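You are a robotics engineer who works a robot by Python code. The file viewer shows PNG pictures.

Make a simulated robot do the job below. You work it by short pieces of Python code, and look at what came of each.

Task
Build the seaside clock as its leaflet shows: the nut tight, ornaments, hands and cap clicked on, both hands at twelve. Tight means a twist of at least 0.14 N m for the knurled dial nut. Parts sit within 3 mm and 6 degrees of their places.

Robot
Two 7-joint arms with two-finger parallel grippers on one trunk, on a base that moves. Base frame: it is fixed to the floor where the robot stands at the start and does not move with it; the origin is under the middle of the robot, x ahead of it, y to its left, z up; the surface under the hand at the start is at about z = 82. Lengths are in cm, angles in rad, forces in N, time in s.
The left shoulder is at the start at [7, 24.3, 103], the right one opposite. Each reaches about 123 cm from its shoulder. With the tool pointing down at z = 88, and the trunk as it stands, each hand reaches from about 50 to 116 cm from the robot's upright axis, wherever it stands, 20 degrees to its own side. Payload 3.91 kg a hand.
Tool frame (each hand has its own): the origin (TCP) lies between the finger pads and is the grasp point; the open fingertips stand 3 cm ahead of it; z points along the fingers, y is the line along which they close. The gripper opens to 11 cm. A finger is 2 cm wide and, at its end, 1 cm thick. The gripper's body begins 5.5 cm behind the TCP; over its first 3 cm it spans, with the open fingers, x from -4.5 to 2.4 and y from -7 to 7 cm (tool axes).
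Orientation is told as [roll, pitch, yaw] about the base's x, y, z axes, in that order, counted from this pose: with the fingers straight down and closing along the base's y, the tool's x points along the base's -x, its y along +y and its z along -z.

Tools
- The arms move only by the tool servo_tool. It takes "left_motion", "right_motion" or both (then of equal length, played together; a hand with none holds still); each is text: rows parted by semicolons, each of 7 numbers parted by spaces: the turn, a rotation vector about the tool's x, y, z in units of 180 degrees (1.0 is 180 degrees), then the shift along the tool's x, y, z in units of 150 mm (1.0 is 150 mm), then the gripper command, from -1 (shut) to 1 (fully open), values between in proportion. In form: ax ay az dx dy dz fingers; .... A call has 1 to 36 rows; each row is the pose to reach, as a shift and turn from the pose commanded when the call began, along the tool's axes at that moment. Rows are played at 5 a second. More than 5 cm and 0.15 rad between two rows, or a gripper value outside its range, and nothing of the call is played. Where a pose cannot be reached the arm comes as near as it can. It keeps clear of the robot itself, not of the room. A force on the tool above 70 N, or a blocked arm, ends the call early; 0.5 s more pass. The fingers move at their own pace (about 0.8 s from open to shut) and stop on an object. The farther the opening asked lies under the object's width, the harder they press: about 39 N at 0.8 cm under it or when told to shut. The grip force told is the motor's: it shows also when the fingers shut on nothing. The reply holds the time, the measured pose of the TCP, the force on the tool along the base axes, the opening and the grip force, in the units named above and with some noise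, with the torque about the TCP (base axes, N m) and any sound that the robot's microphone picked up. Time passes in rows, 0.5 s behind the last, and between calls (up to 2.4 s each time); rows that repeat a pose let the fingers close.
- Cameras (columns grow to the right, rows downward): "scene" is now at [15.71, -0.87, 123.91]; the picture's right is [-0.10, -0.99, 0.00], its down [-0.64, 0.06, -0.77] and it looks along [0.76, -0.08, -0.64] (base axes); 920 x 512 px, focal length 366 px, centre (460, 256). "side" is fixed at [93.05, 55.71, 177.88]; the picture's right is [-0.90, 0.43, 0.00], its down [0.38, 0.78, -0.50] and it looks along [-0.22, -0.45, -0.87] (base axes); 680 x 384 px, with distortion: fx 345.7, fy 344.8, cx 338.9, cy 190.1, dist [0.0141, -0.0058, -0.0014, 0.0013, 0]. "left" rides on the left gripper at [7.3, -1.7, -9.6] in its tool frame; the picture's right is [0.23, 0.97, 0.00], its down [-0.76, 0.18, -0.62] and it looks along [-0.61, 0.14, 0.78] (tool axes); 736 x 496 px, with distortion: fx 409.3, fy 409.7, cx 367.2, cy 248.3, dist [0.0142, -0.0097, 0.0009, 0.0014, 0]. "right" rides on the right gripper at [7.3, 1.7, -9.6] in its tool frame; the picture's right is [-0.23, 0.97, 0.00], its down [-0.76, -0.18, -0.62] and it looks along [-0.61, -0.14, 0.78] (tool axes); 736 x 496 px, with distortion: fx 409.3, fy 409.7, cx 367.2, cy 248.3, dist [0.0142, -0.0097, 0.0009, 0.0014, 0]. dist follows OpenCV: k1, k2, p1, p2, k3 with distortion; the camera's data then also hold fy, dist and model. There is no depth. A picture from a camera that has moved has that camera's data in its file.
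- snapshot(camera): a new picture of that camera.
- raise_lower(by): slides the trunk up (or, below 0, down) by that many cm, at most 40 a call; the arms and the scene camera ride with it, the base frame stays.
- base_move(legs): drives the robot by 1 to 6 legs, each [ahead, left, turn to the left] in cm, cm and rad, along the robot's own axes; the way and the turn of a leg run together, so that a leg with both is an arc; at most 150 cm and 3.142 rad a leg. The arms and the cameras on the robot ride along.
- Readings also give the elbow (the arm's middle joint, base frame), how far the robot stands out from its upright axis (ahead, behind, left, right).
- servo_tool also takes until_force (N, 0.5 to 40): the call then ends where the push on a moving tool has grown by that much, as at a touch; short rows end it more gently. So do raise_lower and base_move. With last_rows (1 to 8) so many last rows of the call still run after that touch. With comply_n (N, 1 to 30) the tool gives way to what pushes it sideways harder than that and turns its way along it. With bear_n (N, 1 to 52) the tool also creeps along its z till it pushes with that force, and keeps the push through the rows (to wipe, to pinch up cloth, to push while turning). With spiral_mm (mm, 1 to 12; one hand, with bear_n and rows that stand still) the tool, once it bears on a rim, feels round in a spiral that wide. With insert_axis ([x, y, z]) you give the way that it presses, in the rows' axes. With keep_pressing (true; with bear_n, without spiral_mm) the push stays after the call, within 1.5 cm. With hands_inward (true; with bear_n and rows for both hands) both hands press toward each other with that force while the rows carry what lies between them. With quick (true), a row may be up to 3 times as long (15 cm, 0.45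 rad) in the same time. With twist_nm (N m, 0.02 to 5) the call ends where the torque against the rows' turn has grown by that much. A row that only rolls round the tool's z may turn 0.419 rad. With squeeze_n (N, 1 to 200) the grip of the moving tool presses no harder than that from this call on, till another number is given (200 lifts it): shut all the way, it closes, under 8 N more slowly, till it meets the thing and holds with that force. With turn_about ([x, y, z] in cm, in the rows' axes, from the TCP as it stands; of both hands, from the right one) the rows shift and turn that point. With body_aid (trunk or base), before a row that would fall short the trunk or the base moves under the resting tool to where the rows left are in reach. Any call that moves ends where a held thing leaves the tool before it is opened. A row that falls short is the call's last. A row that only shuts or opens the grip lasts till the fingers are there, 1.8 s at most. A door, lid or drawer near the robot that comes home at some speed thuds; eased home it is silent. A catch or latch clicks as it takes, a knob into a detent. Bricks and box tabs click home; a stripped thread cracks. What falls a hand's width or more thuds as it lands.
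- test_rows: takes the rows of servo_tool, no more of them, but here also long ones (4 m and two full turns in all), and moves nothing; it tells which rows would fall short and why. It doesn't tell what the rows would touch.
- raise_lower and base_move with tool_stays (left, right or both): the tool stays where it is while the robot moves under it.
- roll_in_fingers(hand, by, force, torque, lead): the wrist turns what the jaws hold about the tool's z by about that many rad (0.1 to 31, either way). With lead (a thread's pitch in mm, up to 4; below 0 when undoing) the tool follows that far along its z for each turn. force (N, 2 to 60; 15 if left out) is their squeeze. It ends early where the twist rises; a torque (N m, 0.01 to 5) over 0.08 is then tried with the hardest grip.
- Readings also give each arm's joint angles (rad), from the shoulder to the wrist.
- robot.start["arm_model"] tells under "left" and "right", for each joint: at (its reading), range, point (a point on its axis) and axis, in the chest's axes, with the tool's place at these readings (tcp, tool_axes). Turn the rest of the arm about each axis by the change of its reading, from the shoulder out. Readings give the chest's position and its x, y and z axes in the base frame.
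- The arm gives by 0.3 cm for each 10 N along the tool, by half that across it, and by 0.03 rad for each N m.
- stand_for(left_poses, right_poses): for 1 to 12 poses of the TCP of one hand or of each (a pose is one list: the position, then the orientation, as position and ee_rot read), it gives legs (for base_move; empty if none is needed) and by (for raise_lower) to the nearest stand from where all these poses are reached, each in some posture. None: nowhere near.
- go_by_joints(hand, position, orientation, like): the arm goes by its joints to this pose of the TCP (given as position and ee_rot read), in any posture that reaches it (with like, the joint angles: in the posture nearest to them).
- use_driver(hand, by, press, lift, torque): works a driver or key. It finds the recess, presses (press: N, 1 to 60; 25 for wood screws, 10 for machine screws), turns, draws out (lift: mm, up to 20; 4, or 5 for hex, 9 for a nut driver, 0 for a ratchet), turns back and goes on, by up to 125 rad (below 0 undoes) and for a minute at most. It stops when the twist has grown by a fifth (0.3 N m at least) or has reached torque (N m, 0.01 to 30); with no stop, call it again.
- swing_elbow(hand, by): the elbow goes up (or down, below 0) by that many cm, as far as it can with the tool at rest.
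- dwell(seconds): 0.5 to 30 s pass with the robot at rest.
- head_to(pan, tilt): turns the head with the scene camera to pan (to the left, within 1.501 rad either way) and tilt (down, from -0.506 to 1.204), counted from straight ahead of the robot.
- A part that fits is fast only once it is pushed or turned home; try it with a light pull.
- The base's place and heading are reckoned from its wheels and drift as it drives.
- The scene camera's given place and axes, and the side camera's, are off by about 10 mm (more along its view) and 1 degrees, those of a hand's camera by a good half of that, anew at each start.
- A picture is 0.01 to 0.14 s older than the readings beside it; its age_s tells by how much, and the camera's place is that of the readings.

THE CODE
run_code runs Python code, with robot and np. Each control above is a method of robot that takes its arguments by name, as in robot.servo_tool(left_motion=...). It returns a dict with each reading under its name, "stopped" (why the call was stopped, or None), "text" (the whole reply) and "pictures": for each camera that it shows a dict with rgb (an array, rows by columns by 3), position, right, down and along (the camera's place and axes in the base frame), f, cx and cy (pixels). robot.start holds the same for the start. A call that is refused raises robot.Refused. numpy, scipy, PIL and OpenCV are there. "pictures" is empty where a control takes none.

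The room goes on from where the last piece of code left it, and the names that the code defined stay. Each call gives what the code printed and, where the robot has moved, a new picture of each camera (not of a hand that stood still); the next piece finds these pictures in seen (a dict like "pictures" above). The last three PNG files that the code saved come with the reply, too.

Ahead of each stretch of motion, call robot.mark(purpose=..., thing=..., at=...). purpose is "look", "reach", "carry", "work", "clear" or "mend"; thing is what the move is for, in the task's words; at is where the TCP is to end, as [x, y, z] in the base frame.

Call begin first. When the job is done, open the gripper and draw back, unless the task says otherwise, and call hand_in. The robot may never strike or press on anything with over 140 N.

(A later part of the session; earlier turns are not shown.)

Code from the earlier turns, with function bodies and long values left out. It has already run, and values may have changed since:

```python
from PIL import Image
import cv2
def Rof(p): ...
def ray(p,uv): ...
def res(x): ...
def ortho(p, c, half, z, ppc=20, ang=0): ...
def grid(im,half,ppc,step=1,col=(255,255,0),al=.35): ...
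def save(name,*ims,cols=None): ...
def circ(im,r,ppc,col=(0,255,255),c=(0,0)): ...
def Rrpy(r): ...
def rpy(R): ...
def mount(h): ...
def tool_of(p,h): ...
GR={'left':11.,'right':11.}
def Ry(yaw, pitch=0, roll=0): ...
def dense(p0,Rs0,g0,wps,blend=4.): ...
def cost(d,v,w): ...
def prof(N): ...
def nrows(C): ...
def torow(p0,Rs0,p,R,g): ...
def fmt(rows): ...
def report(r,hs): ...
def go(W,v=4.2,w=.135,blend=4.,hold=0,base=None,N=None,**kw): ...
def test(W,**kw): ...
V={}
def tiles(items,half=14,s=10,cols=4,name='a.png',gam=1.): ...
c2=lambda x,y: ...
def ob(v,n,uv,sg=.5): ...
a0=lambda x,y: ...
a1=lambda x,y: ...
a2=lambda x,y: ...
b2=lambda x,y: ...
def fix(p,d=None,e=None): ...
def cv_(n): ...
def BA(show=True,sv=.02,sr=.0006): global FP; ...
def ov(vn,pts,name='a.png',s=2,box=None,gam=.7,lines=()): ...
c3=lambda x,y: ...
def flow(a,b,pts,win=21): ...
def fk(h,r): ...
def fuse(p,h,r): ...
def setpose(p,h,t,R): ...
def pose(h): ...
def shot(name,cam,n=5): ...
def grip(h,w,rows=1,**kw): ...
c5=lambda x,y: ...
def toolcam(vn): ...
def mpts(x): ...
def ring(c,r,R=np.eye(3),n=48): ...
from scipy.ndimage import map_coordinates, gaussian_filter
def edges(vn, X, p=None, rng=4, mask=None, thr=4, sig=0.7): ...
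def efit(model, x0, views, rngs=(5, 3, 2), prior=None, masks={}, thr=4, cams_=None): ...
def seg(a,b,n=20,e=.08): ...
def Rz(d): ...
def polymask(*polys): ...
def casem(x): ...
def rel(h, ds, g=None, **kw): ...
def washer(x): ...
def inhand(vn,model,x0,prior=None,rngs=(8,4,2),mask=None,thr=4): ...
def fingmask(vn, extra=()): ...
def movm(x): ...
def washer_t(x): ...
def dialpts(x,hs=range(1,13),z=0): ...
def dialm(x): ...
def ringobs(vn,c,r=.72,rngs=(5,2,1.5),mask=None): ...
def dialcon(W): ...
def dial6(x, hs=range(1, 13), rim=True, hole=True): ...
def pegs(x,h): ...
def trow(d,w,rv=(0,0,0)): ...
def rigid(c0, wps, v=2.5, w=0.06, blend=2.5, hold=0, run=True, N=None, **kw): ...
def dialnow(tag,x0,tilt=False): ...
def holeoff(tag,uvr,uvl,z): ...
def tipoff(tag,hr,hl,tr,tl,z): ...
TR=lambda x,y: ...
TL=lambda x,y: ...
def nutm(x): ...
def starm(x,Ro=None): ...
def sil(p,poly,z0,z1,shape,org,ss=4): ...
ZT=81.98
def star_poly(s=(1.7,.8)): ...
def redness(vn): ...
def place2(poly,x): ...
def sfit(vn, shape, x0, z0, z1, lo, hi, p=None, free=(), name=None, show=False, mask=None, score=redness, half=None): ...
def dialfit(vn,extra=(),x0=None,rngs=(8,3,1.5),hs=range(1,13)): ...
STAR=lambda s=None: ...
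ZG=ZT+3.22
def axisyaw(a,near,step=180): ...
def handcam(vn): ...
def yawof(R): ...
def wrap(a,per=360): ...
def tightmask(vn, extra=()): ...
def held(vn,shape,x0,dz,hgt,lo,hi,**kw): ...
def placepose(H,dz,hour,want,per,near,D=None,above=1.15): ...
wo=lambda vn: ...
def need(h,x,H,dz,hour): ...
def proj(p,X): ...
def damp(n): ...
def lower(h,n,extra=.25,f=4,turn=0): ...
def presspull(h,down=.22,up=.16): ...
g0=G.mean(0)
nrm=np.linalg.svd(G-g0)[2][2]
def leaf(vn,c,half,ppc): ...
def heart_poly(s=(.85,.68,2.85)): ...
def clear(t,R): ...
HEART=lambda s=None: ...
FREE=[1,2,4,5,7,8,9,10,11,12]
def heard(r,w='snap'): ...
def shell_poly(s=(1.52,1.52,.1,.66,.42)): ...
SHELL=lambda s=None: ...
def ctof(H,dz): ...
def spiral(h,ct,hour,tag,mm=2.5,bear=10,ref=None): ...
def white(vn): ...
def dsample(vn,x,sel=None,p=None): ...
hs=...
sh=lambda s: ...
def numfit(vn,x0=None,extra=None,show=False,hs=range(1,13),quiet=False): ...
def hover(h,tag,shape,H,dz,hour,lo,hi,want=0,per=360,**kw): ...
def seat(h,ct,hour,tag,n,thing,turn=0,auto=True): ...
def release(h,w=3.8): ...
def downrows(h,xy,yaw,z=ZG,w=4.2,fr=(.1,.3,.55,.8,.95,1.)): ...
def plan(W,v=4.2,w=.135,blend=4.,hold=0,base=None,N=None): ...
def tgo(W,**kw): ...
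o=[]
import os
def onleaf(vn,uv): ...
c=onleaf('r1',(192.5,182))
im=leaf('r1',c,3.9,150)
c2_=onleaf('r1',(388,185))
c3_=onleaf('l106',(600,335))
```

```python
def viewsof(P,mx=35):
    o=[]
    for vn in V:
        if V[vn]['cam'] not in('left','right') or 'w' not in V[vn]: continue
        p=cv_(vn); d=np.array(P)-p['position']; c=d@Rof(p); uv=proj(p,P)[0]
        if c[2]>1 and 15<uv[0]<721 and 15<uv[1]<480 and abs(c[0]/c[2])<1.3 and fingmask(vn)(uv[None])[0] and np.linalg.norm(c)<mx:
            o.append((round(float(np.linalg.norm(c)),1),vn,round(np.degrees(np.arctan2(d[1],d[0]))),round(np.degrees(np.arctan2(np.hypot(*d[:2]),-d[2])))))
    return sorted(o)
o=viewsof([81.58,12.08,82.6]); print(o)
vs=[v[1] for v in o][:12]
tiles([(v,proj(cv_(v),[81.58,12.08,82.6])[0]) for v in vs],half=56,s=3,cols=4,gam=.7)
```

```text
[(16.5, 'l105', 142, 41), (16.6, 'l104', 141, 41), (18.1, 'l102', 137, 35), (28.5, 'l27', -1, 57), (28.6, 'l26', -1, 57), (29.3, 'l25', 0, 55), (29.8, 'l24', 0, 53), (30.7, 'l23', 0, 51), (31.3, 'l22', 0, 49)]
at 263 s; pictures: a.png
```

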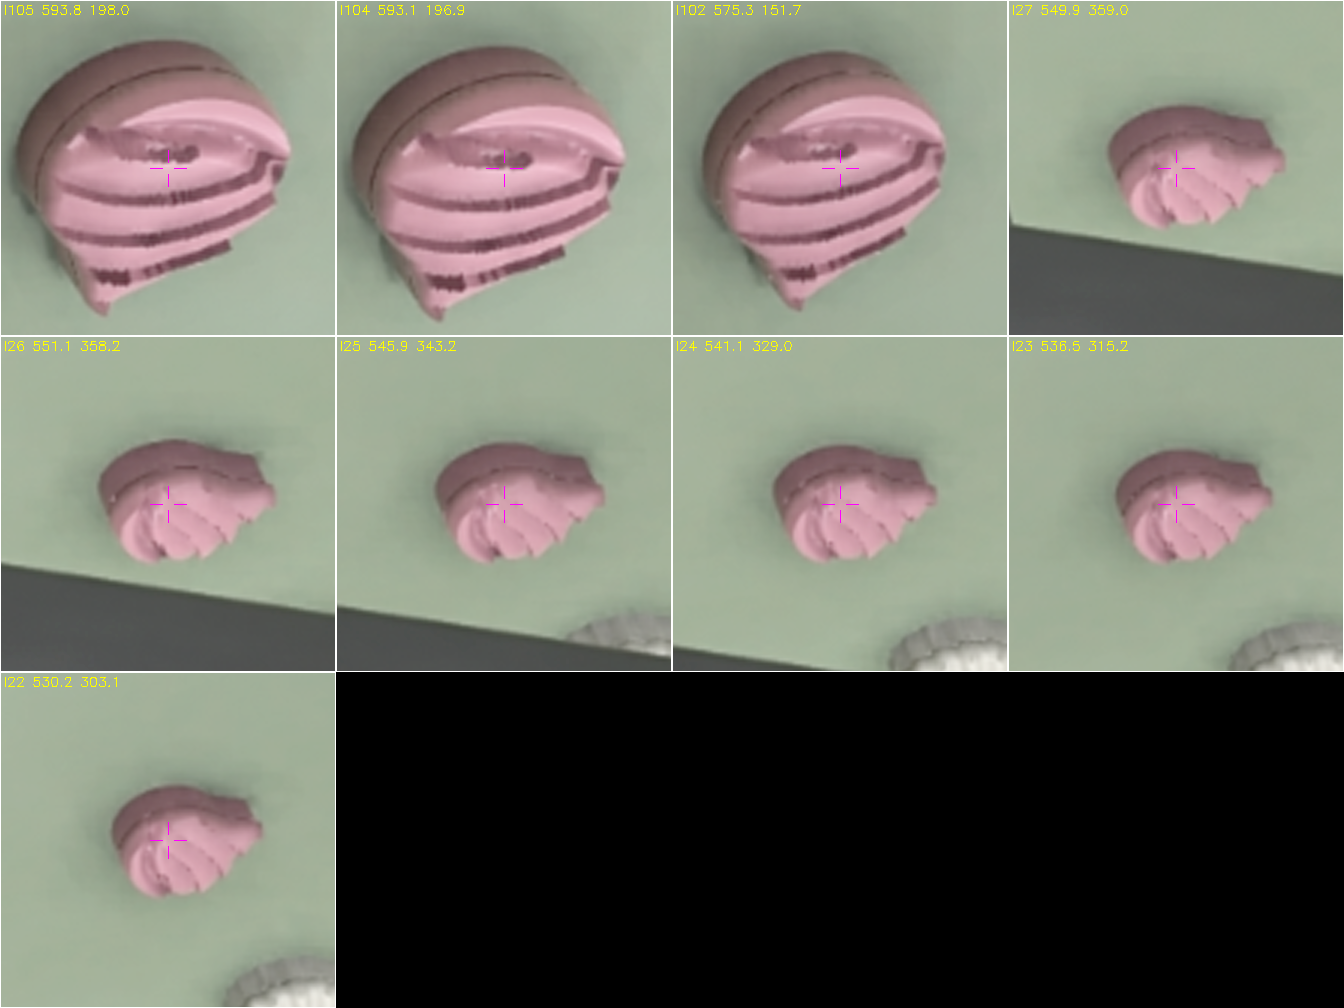

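```python
def hsil(p,parts,shape,org,ss=4):
    m=np.zeros((shape[0]*ss,shape[1]*ss),np.uint8)
    for P_ in parts:
        q=np.round((((proj(p,P_)-org)+.5)*ss-.5)*16).astype(np.int32); cv2.fillConvexPoly(m,cv2.convexHull(q),255,cv2.LINE_AA,4)
    return cv2.resize(m,shape[::-1],interpolation=cv2.INTER_AREA)/255.
def pink3(s):
    r,h1,h2,L,a,h3,ry=s; an=np.linspace(0,2*np.pi,48,endpoint=False); c=np.c_[r*np.cos(an),ry*np.sin(an)]
    body=[np.c_[c,0*an]]+[np.c_[c*np.cos(e),0*an+h1+(h2-h1)*np.sin(e)] for e in np.linspace(0,1.5,7)]
    tri_=np.array([[L,0],[.8,a],[.8,-a]]); return [np.vstack(body),np.vstack([np.c_[tri_,np.zeros(3)],np.c_[tri_,np.full(3,h3)]])]
def put3(parts,x,z): return [P_@Rz(x[2]).T+[x[0],x[1],z] for P_ in parts]
def patch(vn,p,c,lo,hi,mask=None,score=redness,rad=3.2):
    u=proj(p,c)[0]; hw=int(rad*p['f']/np.linalg.norm(p['position']-c)*1.15); H,W_=V[vn]['rgb'].shape[:2]
    org=np.array([max(int(u[0])-hw,0),max(int(u[1])-hw,0)]); end=[min(int(u[0])+hw,W_),min(int(u[1])+hw,H)]
    M=np.clip((score(vn)[org[1]:end[1],org[0]:end[0]]-lo)/(hi-lo),0,1); yy,xx=np.mgrid[org[1]:end[1],org[0]:end[0]]
    Wt=np.ones_like(M) if mask is None else mask(np.c_[xx.ravel(),yy.ravel()]).reshape(M.shape)*1.
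    return dict(vn=vn,p=p,org=org,M=M,Wt=Wt)
def pshow(q,m,n=330):
    o=q['org']; im=(255*(V[q['vn']]['rgb'][o[1]:o[1]+m.shape[0],o[0]:o[0]+m.shape[1]]/255.)**.7).astype(np.uint8); s=n/max(m.shape)
    im=cv2.resize(im,None,fx=s,fy=s,interpolation=cv2.INTER_CUBIC); cs,_=cv2.findContours((cv2.resize(m,None,fx=s,fy=s,interpolation=cv2.INTER_CUBIC)>.5).astype(np.uint8),cv2.RETR_LIST,cv2.CHAIN_APPROX_NONE); cv2.drawContours(im,cs,-1,(0,255,255),1)
    pad=np.zeros((n,n,3),np.uint8); im=im[:n,:n]; pad[:im.shape[0],:im.shape[1]]=im; return pad
def gn(f,x,st,sgs=(3,1.5,1),its=6):
    x=np.array(x,float); st=np.array(st,float)
    for sg in sgs:
        for it in range(its):
            r0=f(x,sg); J=np.array([(f(x+e,sg)-f(x-e,sg))/2 for e in np.diag(st)]).T
            dx=np.linalg.solve(J.T@J+1e-3*np.eye(len(x)),-J.T@r0); x+=np.clip(dx,-10,10)*st
            if np.abs(dx).max()<.05: break
    return x
for vn,c in (('l105',[81.58,12.08]),('l26',[81.58,12.08]),('r106',[47.83,-30.2])):
    u=proj(cv_(vn),np.r_[c,82.7])[0].astype(int); rd=redness(vn); print(vn,rd[u[1],u[0]],np.median(rd[u[1]-70:u[1]+20,u[0]-70:u[0]+70]))
Q=[patch(v,cv_(v),np.r_[c,82.5],-.02,.06,mask=fingmask(v)) for v,c in (('l105',[81.58,12.08]),('l102',[81.58,12.08]),('l26',[81.58,12.08]),('l22',[81.58,12.08]),('r106',[47.83,-30.2]))]
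def rend_all(x): return [hsil(q['p'],put3(pink3(x[:7]),np.r_[x[9+2*i:11+2*i],x[7] if i<4 else x[8]],ZT),q['M'].shape,q['org']) for i,q in enumerate(Q)]
f=lambda x,sg:np.concatenate([gaussian_filter((m-q['M'])*q['Wt'],sg).ravel() for m,q in zip(rend_all(x),Q)])
x0=np.r_[1.27,.8,1.4,1.8,.7,.9,1.27,82,-60,[81.58,12.08]*4,47.83,-30.2]
xp=gn(f,x0,[.02]*7+[1,1]+[.02]*10); print(xp)
save('a.png',*[pshow(q,m) for q,m in zip(Q,rend_all(xp))],cols=3)
```

```text
l105 0.15382334635192357 -0.051978539889179845
l26 0.17994412084828956 -0.05817374556048348
r106 0.2044347139115305 -0.06277913618498744
[  1.282   0.953   1.502   1.869   0.891   1.081   1.325  86.881 -62.045  81.784  12.063  81.793  12.069  81.66   12.151  81.806  12.18   47.81
 -30.297]
at 263 s; pictures: a.png
```

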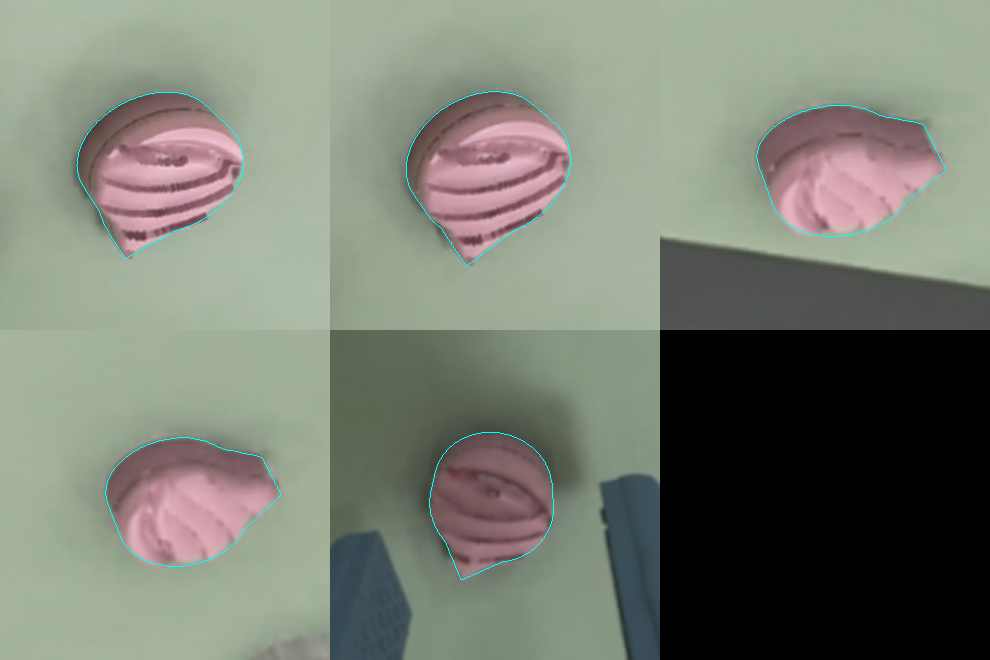

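```python
PS=xp[:7].copy()
im=leaf('r1',c,3.9,150).astype(float); sc_=(im[...,1]-im[...,0]); bg=np.median(sc_[620:700,400:760]); Mk=np.clip((bg-sc_)/bg,0,1); print(bg)
def lfit(polys,x0,ppc=39.3,hw=95):
    u0,v0=int(x0[0]),int(x0[1]); M=Mk[v0-hw:v0+hw,u0-hw:u0+hw]; yy,xx=np.mgrid[-hw:hw,-hw:hw]; Wt=np.hypot(xx,yy)<88
    from scipy.ndimage import distance_transform_edt as edt
    def rend(x):
        m=np.zeros((4*hw,4*hw),np.uint8)
        for P_ in polys:
            q=P_@Rz(x[2])[:2,:2].T*ppc; q=np.c_[x[0]-u0+hw+q[:,0],x[1]-v0+hw-q[:,1]]; cv2.fillPoly(m,[np.round(((q+.5)*2-.5)*16).astype(np.int32)],255,cv2.LINE_8,4)
        d=(edt(m==0)-edt(m>0))/2; return cv2.resize(np.clip(.5+(x[3]-d)/x[4],0,1),(2*hw,2*hw),interpolation=cv2.INTER_AREA)
    x=gn(lambda x,sg:gaussian_filter((rend(x)-M)*Wt,sg).ravel(),np.r_[x0,5,14],[1,1,2,.5,1],sgs=(3,1)); lfit.im=np.dstack([M*255,rend(x)*255,M*255]).astype(np.uint8); return x
an=np.linspace(0,2*np.pi,48,endpoint=False); pk=[np.c_[PS[0]*np.cos(an),PS[6]*np.sin(an)],np.array([[PS[3],0],[.8,PS[4]],[.8,-PS[4]]])]
ims_=[];F={}
for nm,pol,x0 in (('s9',[STAR()],(248,585,90)),('s3',[STAR()],(925,585,90)),('s6',[STAR()],(588,922,90)),('sh7',[SHELL()],(418,878,90)),('sh5',[SHELL()],(757,878,90)),('p10',pk,(290,415,0)),('p4',pk,(877,754,0))):
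    F[nm]=lfit(pol,x0); print(nm,F[nm]); ims_.append(lfit.im)
hs=[9,3,6,7,5]; A_=np.array([[8.6*np.sin(h*np.pi/6),8.6*np.cos(h*np.pi/6),1] for h in hs]); co=np.linalg.lstsq(A_,np.array([F[k][:2] for k in ('s9','s3','s6','sh7','sh5')]),rcond=None)[0]; print(co,A_@co-np.array([F[k][:2] for k in ('s9','s3','s6','sh7','sh5')]))
for k,h in (('p10',10),('p4',4)): print(k,'socket from centre',(np.array([8.6*np.sin(h*np.pi/6),8.6*np.cos(h*np.pi/6),1])@co-F[k][:2])/39.3*[1,-1])
save('a.png',*ims_,cols=4)
```

```text
Traceback (most recent call last):
  File "code108", line 2, in <module>
    im=leaf('r1',c,3.9,150).astype(float); sc_=(im[...,1]-im[...,0]); bg=np.median(sc_[620:700,400:760]); Mk=np.clip((bg-sc_)/bg,0,1); print(bg)
       ~~~~^^^^^^^^^^^^^^^^
  File "code69", line 11, in leaf
    n=int(2*half*ppc); g=(np.arange(n)+.5)/ppc-half; a,b=np.meshgrid(g,-g); c=c-nrm*((c-g0)@nrm)
                                                                                      ~^~~
ValueError: operands could not be broadcast together with shapes (2,) (3,)
at 263 s; pictures: none, as the robot has not moved
```

```python
im=leaf('r1',onleaf('r1',(192.5,182)),3.9,150).astype(float); sc_=(im[...,1]-im[...,0]); bg=np.median(sc_[620:700,400:760]); Mk=np.clip((bg-sc_)/bg,0,1); print(bg)
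from scipy.ndimage import distance_transform_edt as edt
def lfit(polys,x0,ppc=39.3,hw=95):
    u0,v0=int(x0[0]),int(x0[1]); M=Mk[v0-hw:v0+hw,u0-hw:u0+hw]; yy,xx=np.mgrid[-hw:hw,-hw:hw]; Wt=np.hypot(xx,yy)<88
    def rend(x):
        m=np.zeros((4*hw,4*hw),np.uint8)
        for P_ in polys:
            q=P_@Rz(x[2])[:2,:2].T*ppc; q=np.c_[x[0]-u0+hw+q[:,0],x[1]-v0+hw-q[:,1]]; cv2.fillPoly(m,[np.round(((q+.5)*2-.5)*16).astype(np.int32)],255,cv2.LINE_8,4)
        d=(edt(m==0)-edt(m>0))/2; return cv2.resize(np.clip(.5+(x[3]-d)/x[4],0,1),(2*hw,2*hw),interpolation=cv2.INTER_AREA)
    x=gn(lambda x,sg:gaussian_filter((rend(x)-M)*Wt,sg).ravel(),np.r_[x0,5,14],[1,1,2,.5,1],sgs=(3,1)); lfit.im=np.dstack([M*255,rend(x)*255,M*255]).astype(np.uint8); return x
an=np.linspace(0,2*np.pi,48,endpoint=False); pk=[np.c_[PS[0]*np.cos(an),PS[6]*np.sin(an)],np.array([[PS[3],0],[.8,PS[4]],[.8,-PS[4]]])]
ims_=[];FF={}
for nm,pol,x0 in (('s9',[STAR()],(248,585,90)),('s3',[STAR()],(925,585,90)),('s6',[STAR()],(588,922,90)),('sh7',[SHELL()],(418,878,90)),('sh5',[SHELL()],(757,878,90)),('p10',pk,(290,415,0)),('p4',pk,(877,754,0))):
    FF[nm]=lfit(pol,x0); print(nm,FF[nm]); ims_.append(lfit.im)
hs=[9,3,6,7,5]; A_=np.array([[8.6*np.sin(h*np.pi/6),8.6*np.cos(h*np.pi/6),1] for h in hs]); Y_=np.array([FF[k][:2] for k in ('s9','s3','s6','sh7','sh5')]); co=np.linalg.lstsq(A_,Y_,rcond=None)[0]; print(co,A_@co-Y_)
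for k,h in (('p10',10),('p4',4)): print(k,'socket from centre',(np.array([8.6*np.sin(h*np.pi/6),8.6*np.cos(h*np.pi/6),1])@co-FF[k][:2])/39.3*[1,-1])
save('a.png',*ims_,cols=4)
```

```text
32.0
s9 [247.791 584.362  88.175   3.009  28.405]
s3 [924.549 585.402  89.648   2.967  30.12 ]
s6 [587.993 924.404  89.177   3.692  32.705]
sh7 [419.216 876.915  88.178   3.281  39.984]
sh5 [757.426 876.724  87.966   3.287  40.599]
p10 [287.903 415.692   4.499   6.78   26.503]
p4 [874.665 754.383   3.416   6.969  26.13 ]
[[ 39.342   0.044]
 [ -0.254 -39.325]
 [586.201 584.771]] [[ 0.064  0.031]
 [-0.003 -0.254]
 [ 0.394 -1.443]
 [-0.295  0.549]
 [-0.16   1.117]]
p10 socket from centre [0.107 0.009]
p4 socket from centre [0.144 0.005]
at 263 s; pictures: a.png
```

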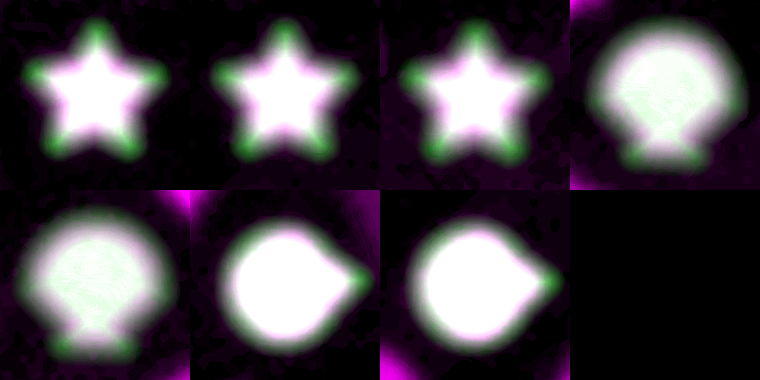

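```python
PSOCK=.125
def PINK3(): return [P_-[PSOCK,0,0] for P_ in pink3(PS)]
def fit3(vn,parts,x0,z,lo=-.02,hi=.06,p=None,mask=None,score=redness,rad=3.2,st=(.02,.02,1)):
    p=p or cv_(vn); q=patch(vn,p,np.r_[x0[:2],z+.5],lo,hi,mask=mask or fingmask(vn),score=score,rad=rad)
    rend=lambda x:hsil(p,put3(parts,x,z),q['M'].shape,q['org'])
    x=gn(lambda x,sg:gaussian_filter((rend(x)-q['M'])*q['Wt'],sg).ravel(),x0,st,sgs=(4,2,1)); m=rend(x)
    fit3.err=(np.abs(m-q['M'])*q['Wt']).sum()/m.sum(); fit3.im=pshow(q,m,420); print(vn,'fit',x,'err',round(fit3.err,3)); return x
def held3(vn,parts,x0,dz,**kw): return fit3(vn,parts,x0,-dz,p=handcam(vn),mask=tightmask(vn),**kw)
p2=fit3('r106',PINK3(),[47.86,-30.4,-62],ZT); cc=p2[:2]-PSOCK*Rz(p2[2])[:2,0]; print(cc)
tl,_=pose('left'); robot.mark(purpose='clear',thing='white shell',at=list(tl+[0,0,2.2]))
r=robot.servo_tool(left_motion=fmt(release('left')),right_motion=fmt(downrows('right',cc,p2[2]+35,w=4.0))); GR['left']=3.8; report(r,['left','right'])
shot('r108','right'); t,R=pose('right'); dzr=t[2]-ZT; Hr=held3('r108',PINK3(),[0,0,-35],dzr); print(dzr); save('a.png',fit3.im); shot('l108','left')
```

```text
r106 fit [ 47.868 -30.408 -62.054] err 0.022
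[ 47.81  -30.297]
stopped: None t 264.9
   left joints allow a turn about the tool's z of: [2.618, -3.316] | right joints allow a turn about the tool's z of: [4.363, -1.396]
left tcp [69.075 -6.085 90.792] rpy [   0.01    0.12 -102.45] read [69.04, -6.12, 90.89] F [-0.4, 0.0, -0.1] T [0.03, -0.01, 0.01] w 3.86 gf 0.1 
    q [1.522, 0.412, -1.398, 1.855, 1.562, -1.728, -0.349] elbow [57.81, 42.42, 102.64]
right tcp [ 47.792 -30.279  85.216] rpy [ -0.04  -0.21 -26.86] read [47.77, -30.3, 85.2] F [-0.8, -0.5, -0.3] T [0.0, -0.05, 0.02] w 3.94 gf 0.0 
    q [1.332, 1.281, -1.299, 2.496, -1.59, 1.651, -1.468] elbow [25.64, -74.78, 101.08]
r108 fit [  0.195  -0.112 -34.822] err 0.025
3.23586270202442
at 265 s; pictures: scene, right, left, side, a.png
```

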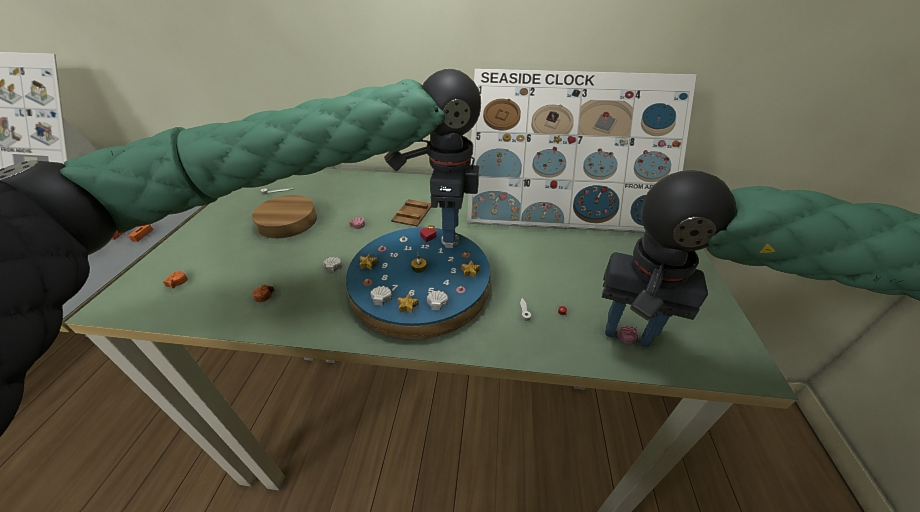

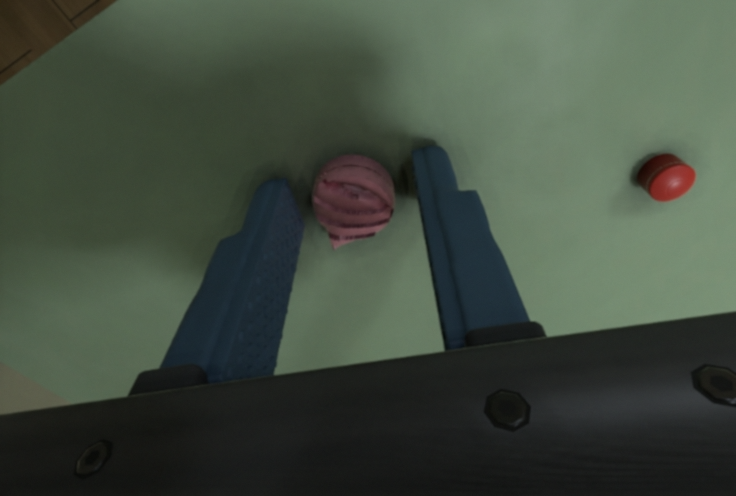

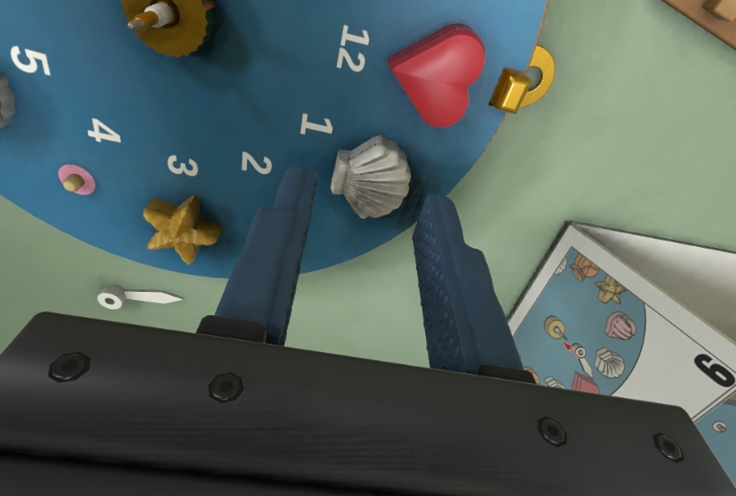

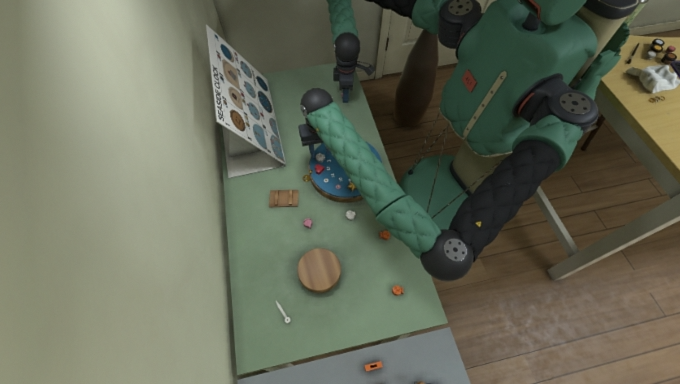

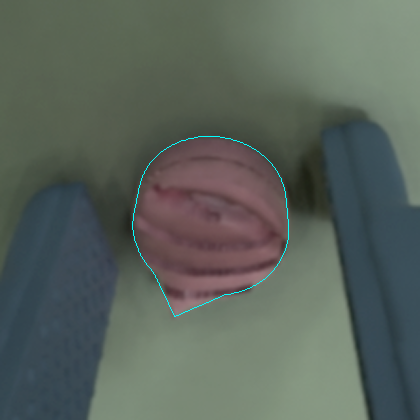

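```python
tl,_=pose('left'); robot.mark(purpose='reach',thing='white shell',at=[68.95,15.48,ZG])
W={'left':[((69.2,-2,92),None,4.0),((69,13.5,91.8),Ry(-100),4.2),((69,15.48,89.6),Ry(-99.7),4.2),((69,15.48,87.9),Ry(-99.7),4.2)]}
m,g=plan(W); N=len(m['left_motion'].split(';')); print(N,robot.test_rows(**m)['text'])
r=robot.servo_tool(**m,right_motion=fmt([trow([0,0,0],1.5)]*N)); GR.update(g); GR['right']=1.5; report(r,['left','right'])
shot('r109','right'); t,R=pose('right'); dzr=t[2]-ZT; Hr=held3('r109',PINK3(),Hr,dzr); print(dzr); a=fit3.im
shot('l109','left'); s1=sfit('l109',SHELL,[68.95,15.48,-9.7],ZT,ZT+1,-.06,-.025,mask=fingmask('l109')); print(s1,sfit.err); save('a.png',a,sfit.im)
```

```text
8 every row is in reach
stopped: None t 267.1
   left joints allow a turn about the tool's z of: [2.443, -3.491] | right joints allow a turn about the tool's z of: [4.363, -1.396]
left tcp [69.27  15.637 88.152] rpy [  0.4   -0.13 -99.82] read [69.24, 15.56, 88.24] F [0.0, 0.6, 0.5] T [-0.02, -0.07, 0.0] w 4.16 gf 0.1 
    q [1.461, 0.803, -1.374, 2.012, 1.539, -1.7, -0.543] elbow [46.88, 60.31, 100.89]
right tcp [ 47.797 -30.19   85.092] rpy [  0.02  -0.03 -26.91] read [47.78, -30.16, 85.14] F [0.5, -0.5, 0.8] T [-0.02, -0.02, 0.03] w 2.51 gf 26.5 
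    q [1.326, 1.283, -1.302, 2.492, -1.592, 1.644, -1.473] elbow [25.46, -74.86, 100.91]
r109 fit [  0.106  -0.048 -35.063] err 0.014
3.1122414866733976
[68.917 15.454 -6.953] 0.136518302003616
at 267 s; pictures: scene, right, left, side, a.png
```

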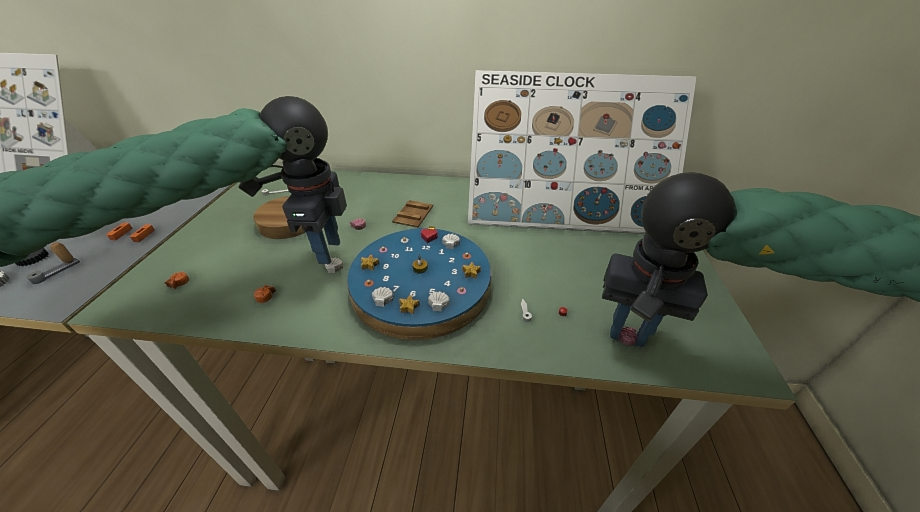

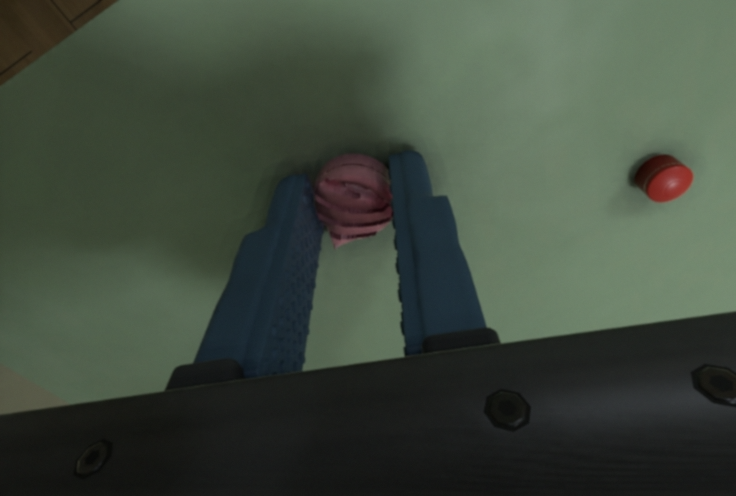

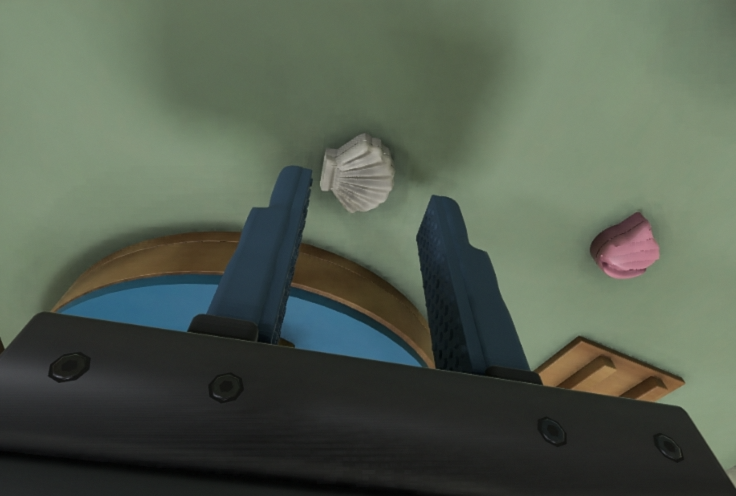

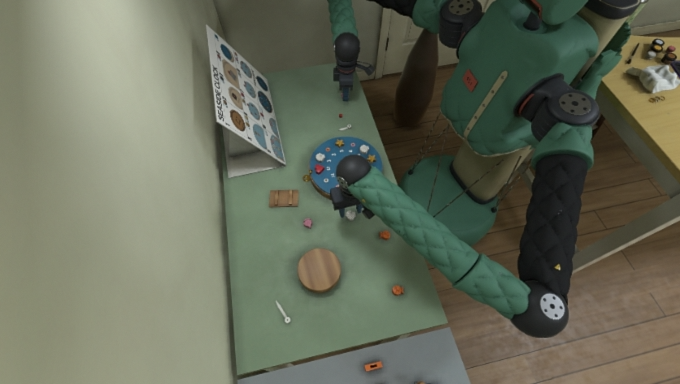

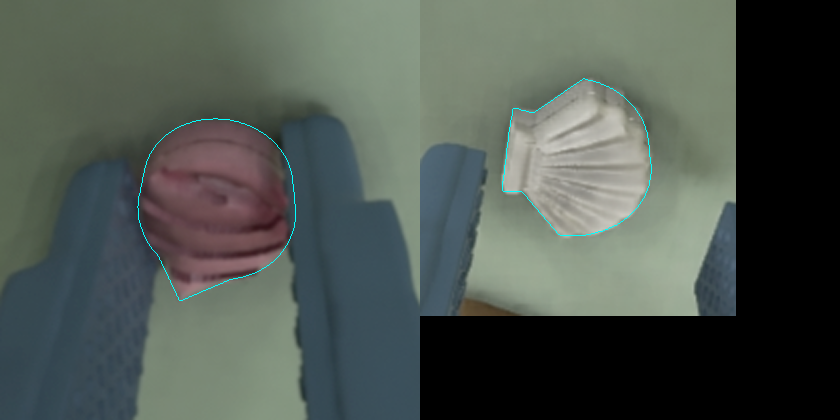

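```python
dzr=3.17; Hr=held3('r109',PINK3(),Hr,dzr)
rows=downrows('left',s1[:2]+[.13,.08],-98.5,z=85.3); last=rows[-1].copy(); last[6]=2*1.8/11-1
r=robot.servo_tool(left_motion=fmt(rows+[rows[-1],last,last,last])); GR['left']=1.8; report(r,['left'])
shot('l110','left'); t,R=pose('left'); dzl=t[2]-ZT; Hl=held('l110',SHELL,[0,0,90],dzl,1.0,-.06,-.025); print(dzl); save('a.png',sfit.im)
```

```text
r109 fit [  0.137  -0.058 -34.966] err 0.012
stopped: None t 269.6
   left joints allow a turn about the tool's z of: [2.443, -3.491]
left tcp [68.987 15.518 85.099] rpy [ -0.43   0.03 -98.56] read [68.88, 15.44, 85.07] F [-0.2, -1.2, 0.5] T [0.01, -0.01, -0.01] w 2.93 gf 27.0 
    q [1.426, 0.801, -1.391, 2.016, 1.51, -1.682, -0.518] elbow [46.89, 60.8, 99.3]
held [ 0.011 -0.003 90.83 ] err 0.123
3.1192975568225023
at 270 s; pictures: scene, left, side, a.png
```

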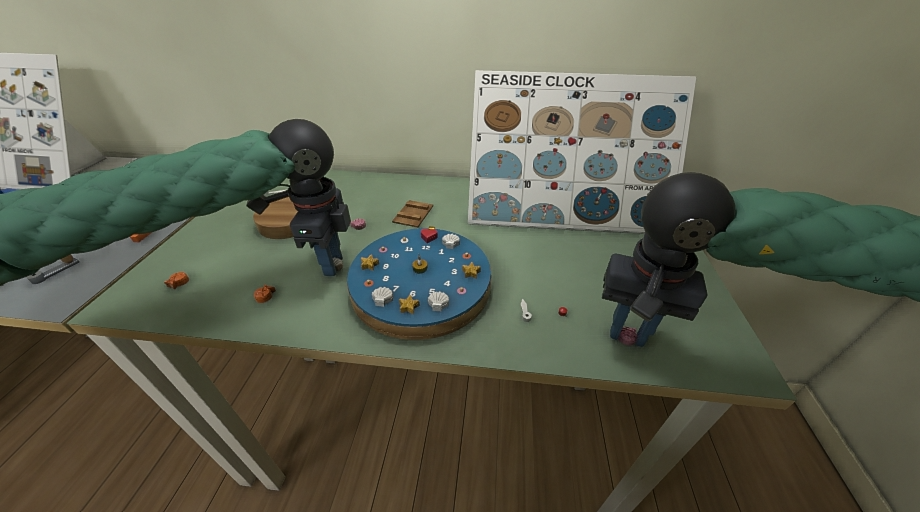

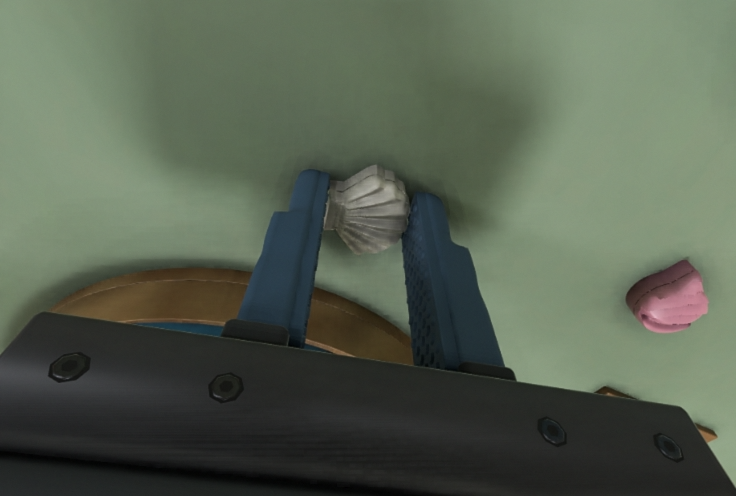

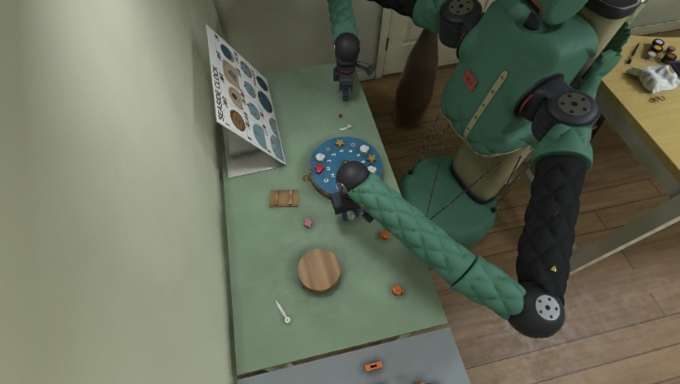

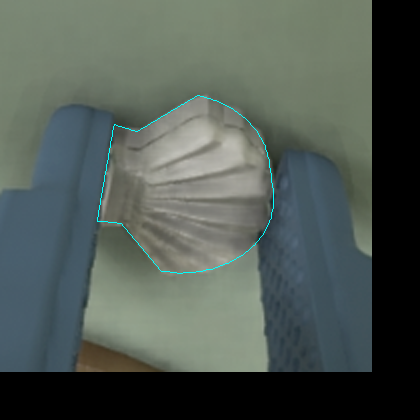

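```python
DL=np.array([62.8,-.15,85.52,-12.65]); Hl[2]=90.3
pp,yw=placepose(Hl,dzl,11,0,360,-103,D=DL,above=1.2); t,R=pose('left'); print(pp,yw)
robot.mark(purpose='carry',thing='white shell',at=list(pp))
r=tgo({'left':[(t+[0,0,6.3],None,None),(pp+[-.2,1,2.2],Ry(yw),None),(pp+[0,0,1.0],Ry(yw),None),(pp,Ry(yw),None)]},blend=3.,v=3.5)
H2,x,n,tn=hover('left','111',SHELL,Hl,dzl,11,-.10,-.04); save('a.png',hover.im)
```

```text
[71.014  2.425 89.839] -102.94999999999999
8 rows: every row is in reach
stopped: None t 271.7
   left joints allow a turn about the tool's z of: [2.443, -3.491]
left tcp [71.058  2.306 89.959] rpy [   0.24    0.13 -102.76] read [71.03, 2.3, 89.94] F [0.4, -0.1, -0.1] T [0.04, -0.02, 0.0] w 2.93 gf 26.1 
    q [1.487, 0.553, -1.379, 1.897, 1.539, -1.73, -0.461] elbow [54.88, 49.52, 101.71]
held [ 0.044  0.048 91.222] err 0.694
l111 num [ 62.987  -0.185  85.543 -12.643] [5, 6, 7, 8, 9, 10] rms px 0.04
need [ 0.086  0.123 -1.297] turn -1.1084053000982976
at 272 s; pictures: scene, left, side, a.png
```

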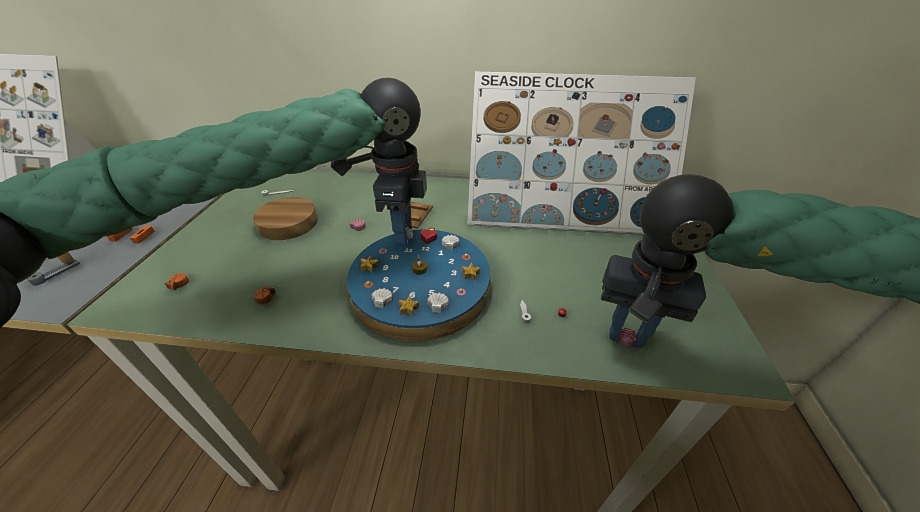

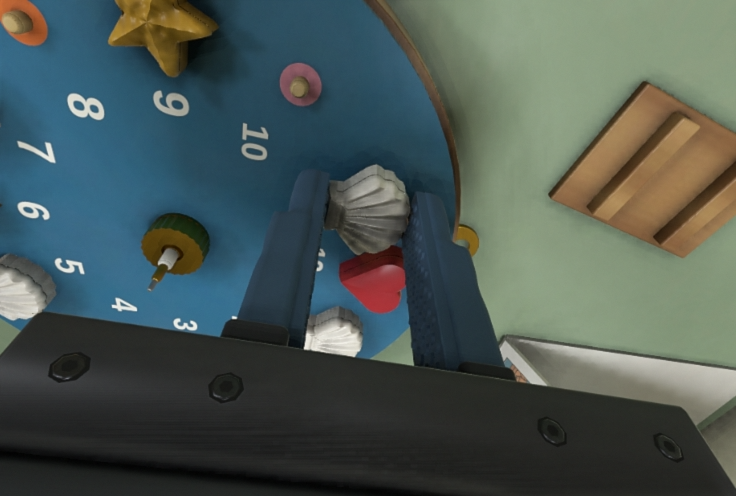

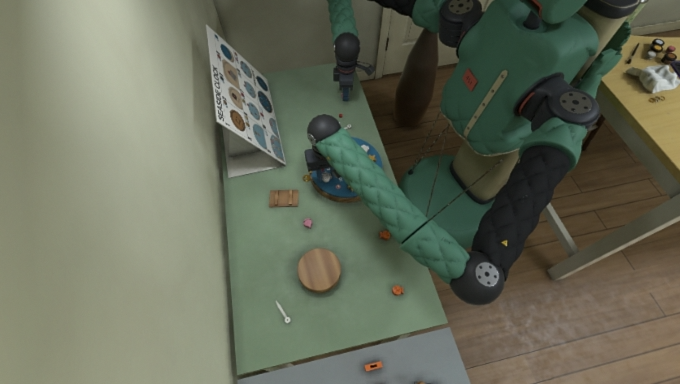

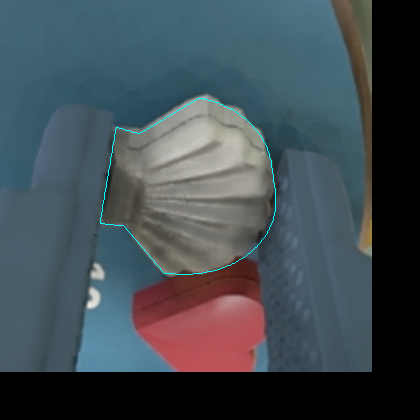

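```python
ctl=ctof(Hl,dzl); t,R=pose('left'); n=pegs(x,11)-(t+R@ctl); print(n); seat.x=x
ok,n,x=seat('left',ctl,11,'112',n+[.06,0.01,0],'white shell',turn=0); print(ok)
```

```text
[ 0.129  0.08  -1.297]
stopped: stopped in row 8 (left hand): the force on the tool changed by as much as was asked; the commanded pose now lies on the row's line, as far along as the tool got t 273.7
   left joints allow a turn about the tool's z of: [2.443, -3.491] | heard: snap | stopped in row 8 (left hand): the force on the tool changed by as much as was asked; the commanded pose now lies on the row's line, as far along as the tool got
left tcp [71.11   2.475 88.674] rpy [   0.04   -0.04 -102.75] read [71.05, 2.46, 88.63] F [-0.1, -0.4, 2.0] T [-0.03, 0.11, 0.0] w 2.93 gf 26.2 
    q [1.471, 0.557, -1.384, 1.894, 1.525, -1.721, -0.468] elbow [54.36, 49.65, 100.87]
l112a num [ 62.854  -0.118  85.554 -12.627] [5, 8, 9, 10] rms px 0.08
need [-0.045 -0.012 -0.001]
True
at 274 s; pictures: scene, left, side
```

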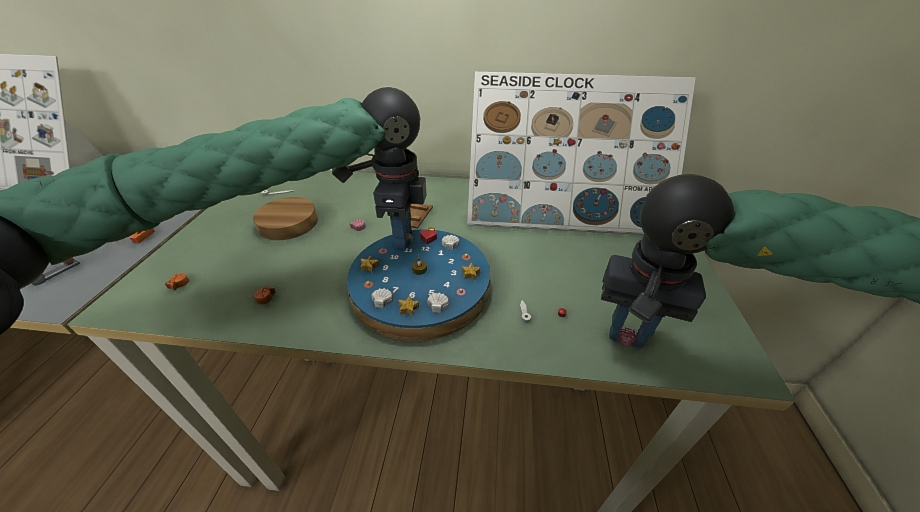

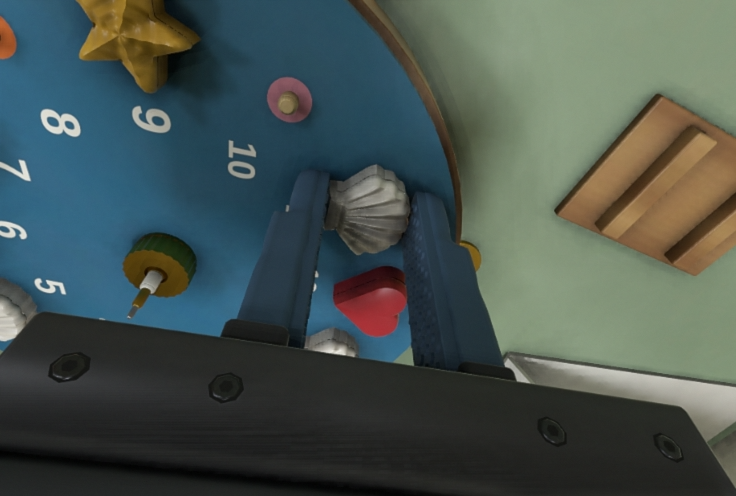

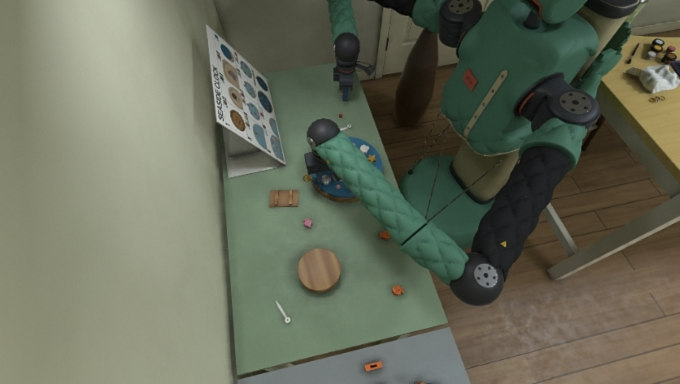

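```python
FREE.remove(11)
t,R=pose('left'); q10=pegs(DL,10)
for yw in (95,100,104):
    W={'left':[(t+[0,0,3],None,None),((81.8,12.06,88),Ry(-78),None),((81.8,12.06,85.3),Ry(-78),None),((76,9,92),Ry(10),None),(q10+[0,0,6],Ry(yw),None),(q10+[0,0,3],Ry(yw),None)]}
    test(W,v=6,w=.2)
p1=fit3('l110',PINK3(),[81.79,12.18,86.9],ZT); a=fit3.im; p1=fit3('l109',PINK3(),[81.79,12.18,86.9],ZT); save('a.png',a,fit3.im)
```

```text
21 rows: every row is in reach
21 rows: every row is in reach
22 rows: every row is in reach
l110 fit [81.745 12.267 87.   ] err 0.037
l109 fit [81.784 12.201 87.07 ] err 0.036
at 274 s; pictures: scene, side, a.png
```

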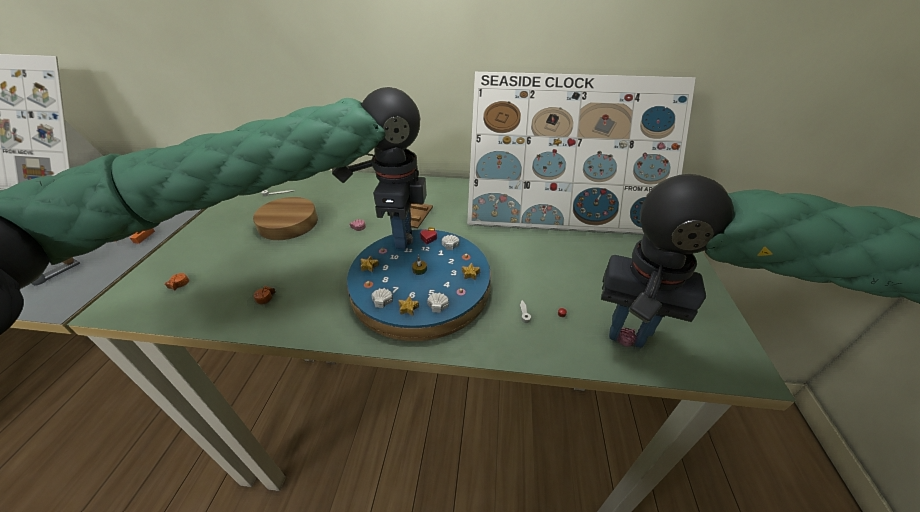

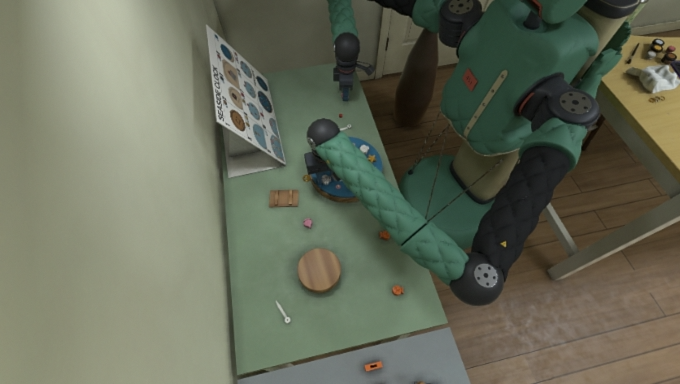

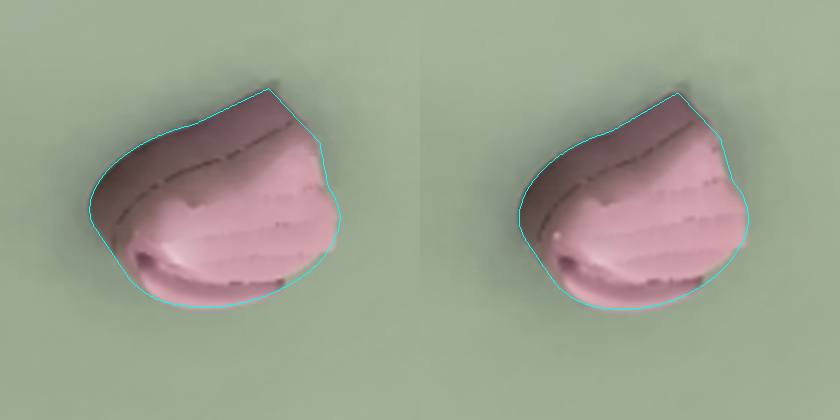

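```python
def tgo2(W,opn,n=3,**kw):
    # opn: hand -> width; that hand opens in place for n rows, then both follow their paths
    old=dict(GR); GR.update(opn); m,g=plan(W,**kw)
    for h in W: m[h+'_motion']=fmt([trow([0,0,0],GR[h])]*n)+'; '+m[h+'_motion']
    GR.update(old); tx=robot.test_rows(**m)['text']; print(len(list(m.values())[0].split(';')),'rows:',tx)
    if 'every row is in reach' not in tx: raise RuntimeError('not in reach')
    r=robot.servo_tool(**m); GR.update(g); report(r,W); return r
DR=np.array([62.75,-.17,85.52,-12.6])
pp,yw=placepose(Hr,dzr,4,-87,360,-65,D=DR,above=1.2); t,R=pose('right'); tl,_=pose('left'); print(pp,yw)
c1=p1[:2]-PSOCK*Rz(p1[2])[:2,0]
robot.mark(purpose='carry',thing='pink shell',at=list(pp))
W={'right':[(t+[0,.3,5],None,None),(pp+[-.8,-2,2.2],Ry(yw+2),None),(pp+[0,0,1.0],Ry(yw),None),(pp,Ry(yw),None)],
   'left':[(tl+[0,0,3.3],None,3.8),((80.8,11.2,91.8),Ry(-77),4.0),((c1[0],c1[1],89.5),Ry(-75),4.0),((c1[0],c1[1],87.9),Ry(-75),4.0)]}
r=tgo2(W,{'left':3.8},blend=3.,v=3.5)
def hover3(h,tag,parts,H,dz,hour,want,x0=None,**kw):
    vn=h[0]+tag; shot(vn,h); H2=held3(vn,parts,H,dz,**kw); hover3.im=fit3.im
    x=numfit(vn,x0=x0); t,R=pose(h); n=pegs(x,hour)-(t+R@ctof(H,dz)); tn=wrap(x[3]+want-(yawof(R)+H[2])); print('need',n,'turn',tn); return H2,x,n,tn
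H2,x,n,tn=hover3('right','113',PINK3(),Hr,dzr,4,-87,x0=DR,lo=-.12,hi=.04)
shot('l113','left'); p1=fit3('l113',PINK3(),p1,ZT); save('a.png',hover3.im,fit3.im)
```

```text
[56.923 -6.352 89.89 ] -64.63447010102581
14 rows: every row is in reach
stopped: None t 278.1
   left joints allow a turn about the tool's z of: [2.618, -3.316] | right joints allow a turn about the tool's z of: [3.491, -2.443]
right tcp [56.796 -6.425 89.874] rpy [  0.12  -0.2  -64.45] read [56.88, -6.37, 89.96] F [-0.1, 0.4, -1.0] T [-0.01, 0.02, -0.02] w 2.51 gf 26.2 
    q [1.457, 0.679, -1.346, 2.241, -1.559, 1.747, -0.464] elbow [51.38, -55.3, 100.44]
left tcp [81.802 11.949 87.891] rpy [  0.29   0.08 -75.04] read [81.74, 11.91, 87.86] F [-0.1, -0.6, 0.6] T [0.0, 0.0, 0.0] w 3.95 gf 0.0 
    q [1.47, 0.627, -1.377, 1.691, 1.492, -1.709, -0.262] elbow [52.81, 52.9, 100.9]
r113 fit [  0.127  -0.067 -35.005] err 0.486
r113 num [ 62.75   -0.192  85.648 -12.676] [1, 2, 4, 5] rms px 0.04
need [ 0.107  0.066 -1.057] turn -0.2615743978972773
l113 fit [81.844 12.12  86.103] err 0.062
at 278 s; pictures: scene, right, left, side, a.png
```

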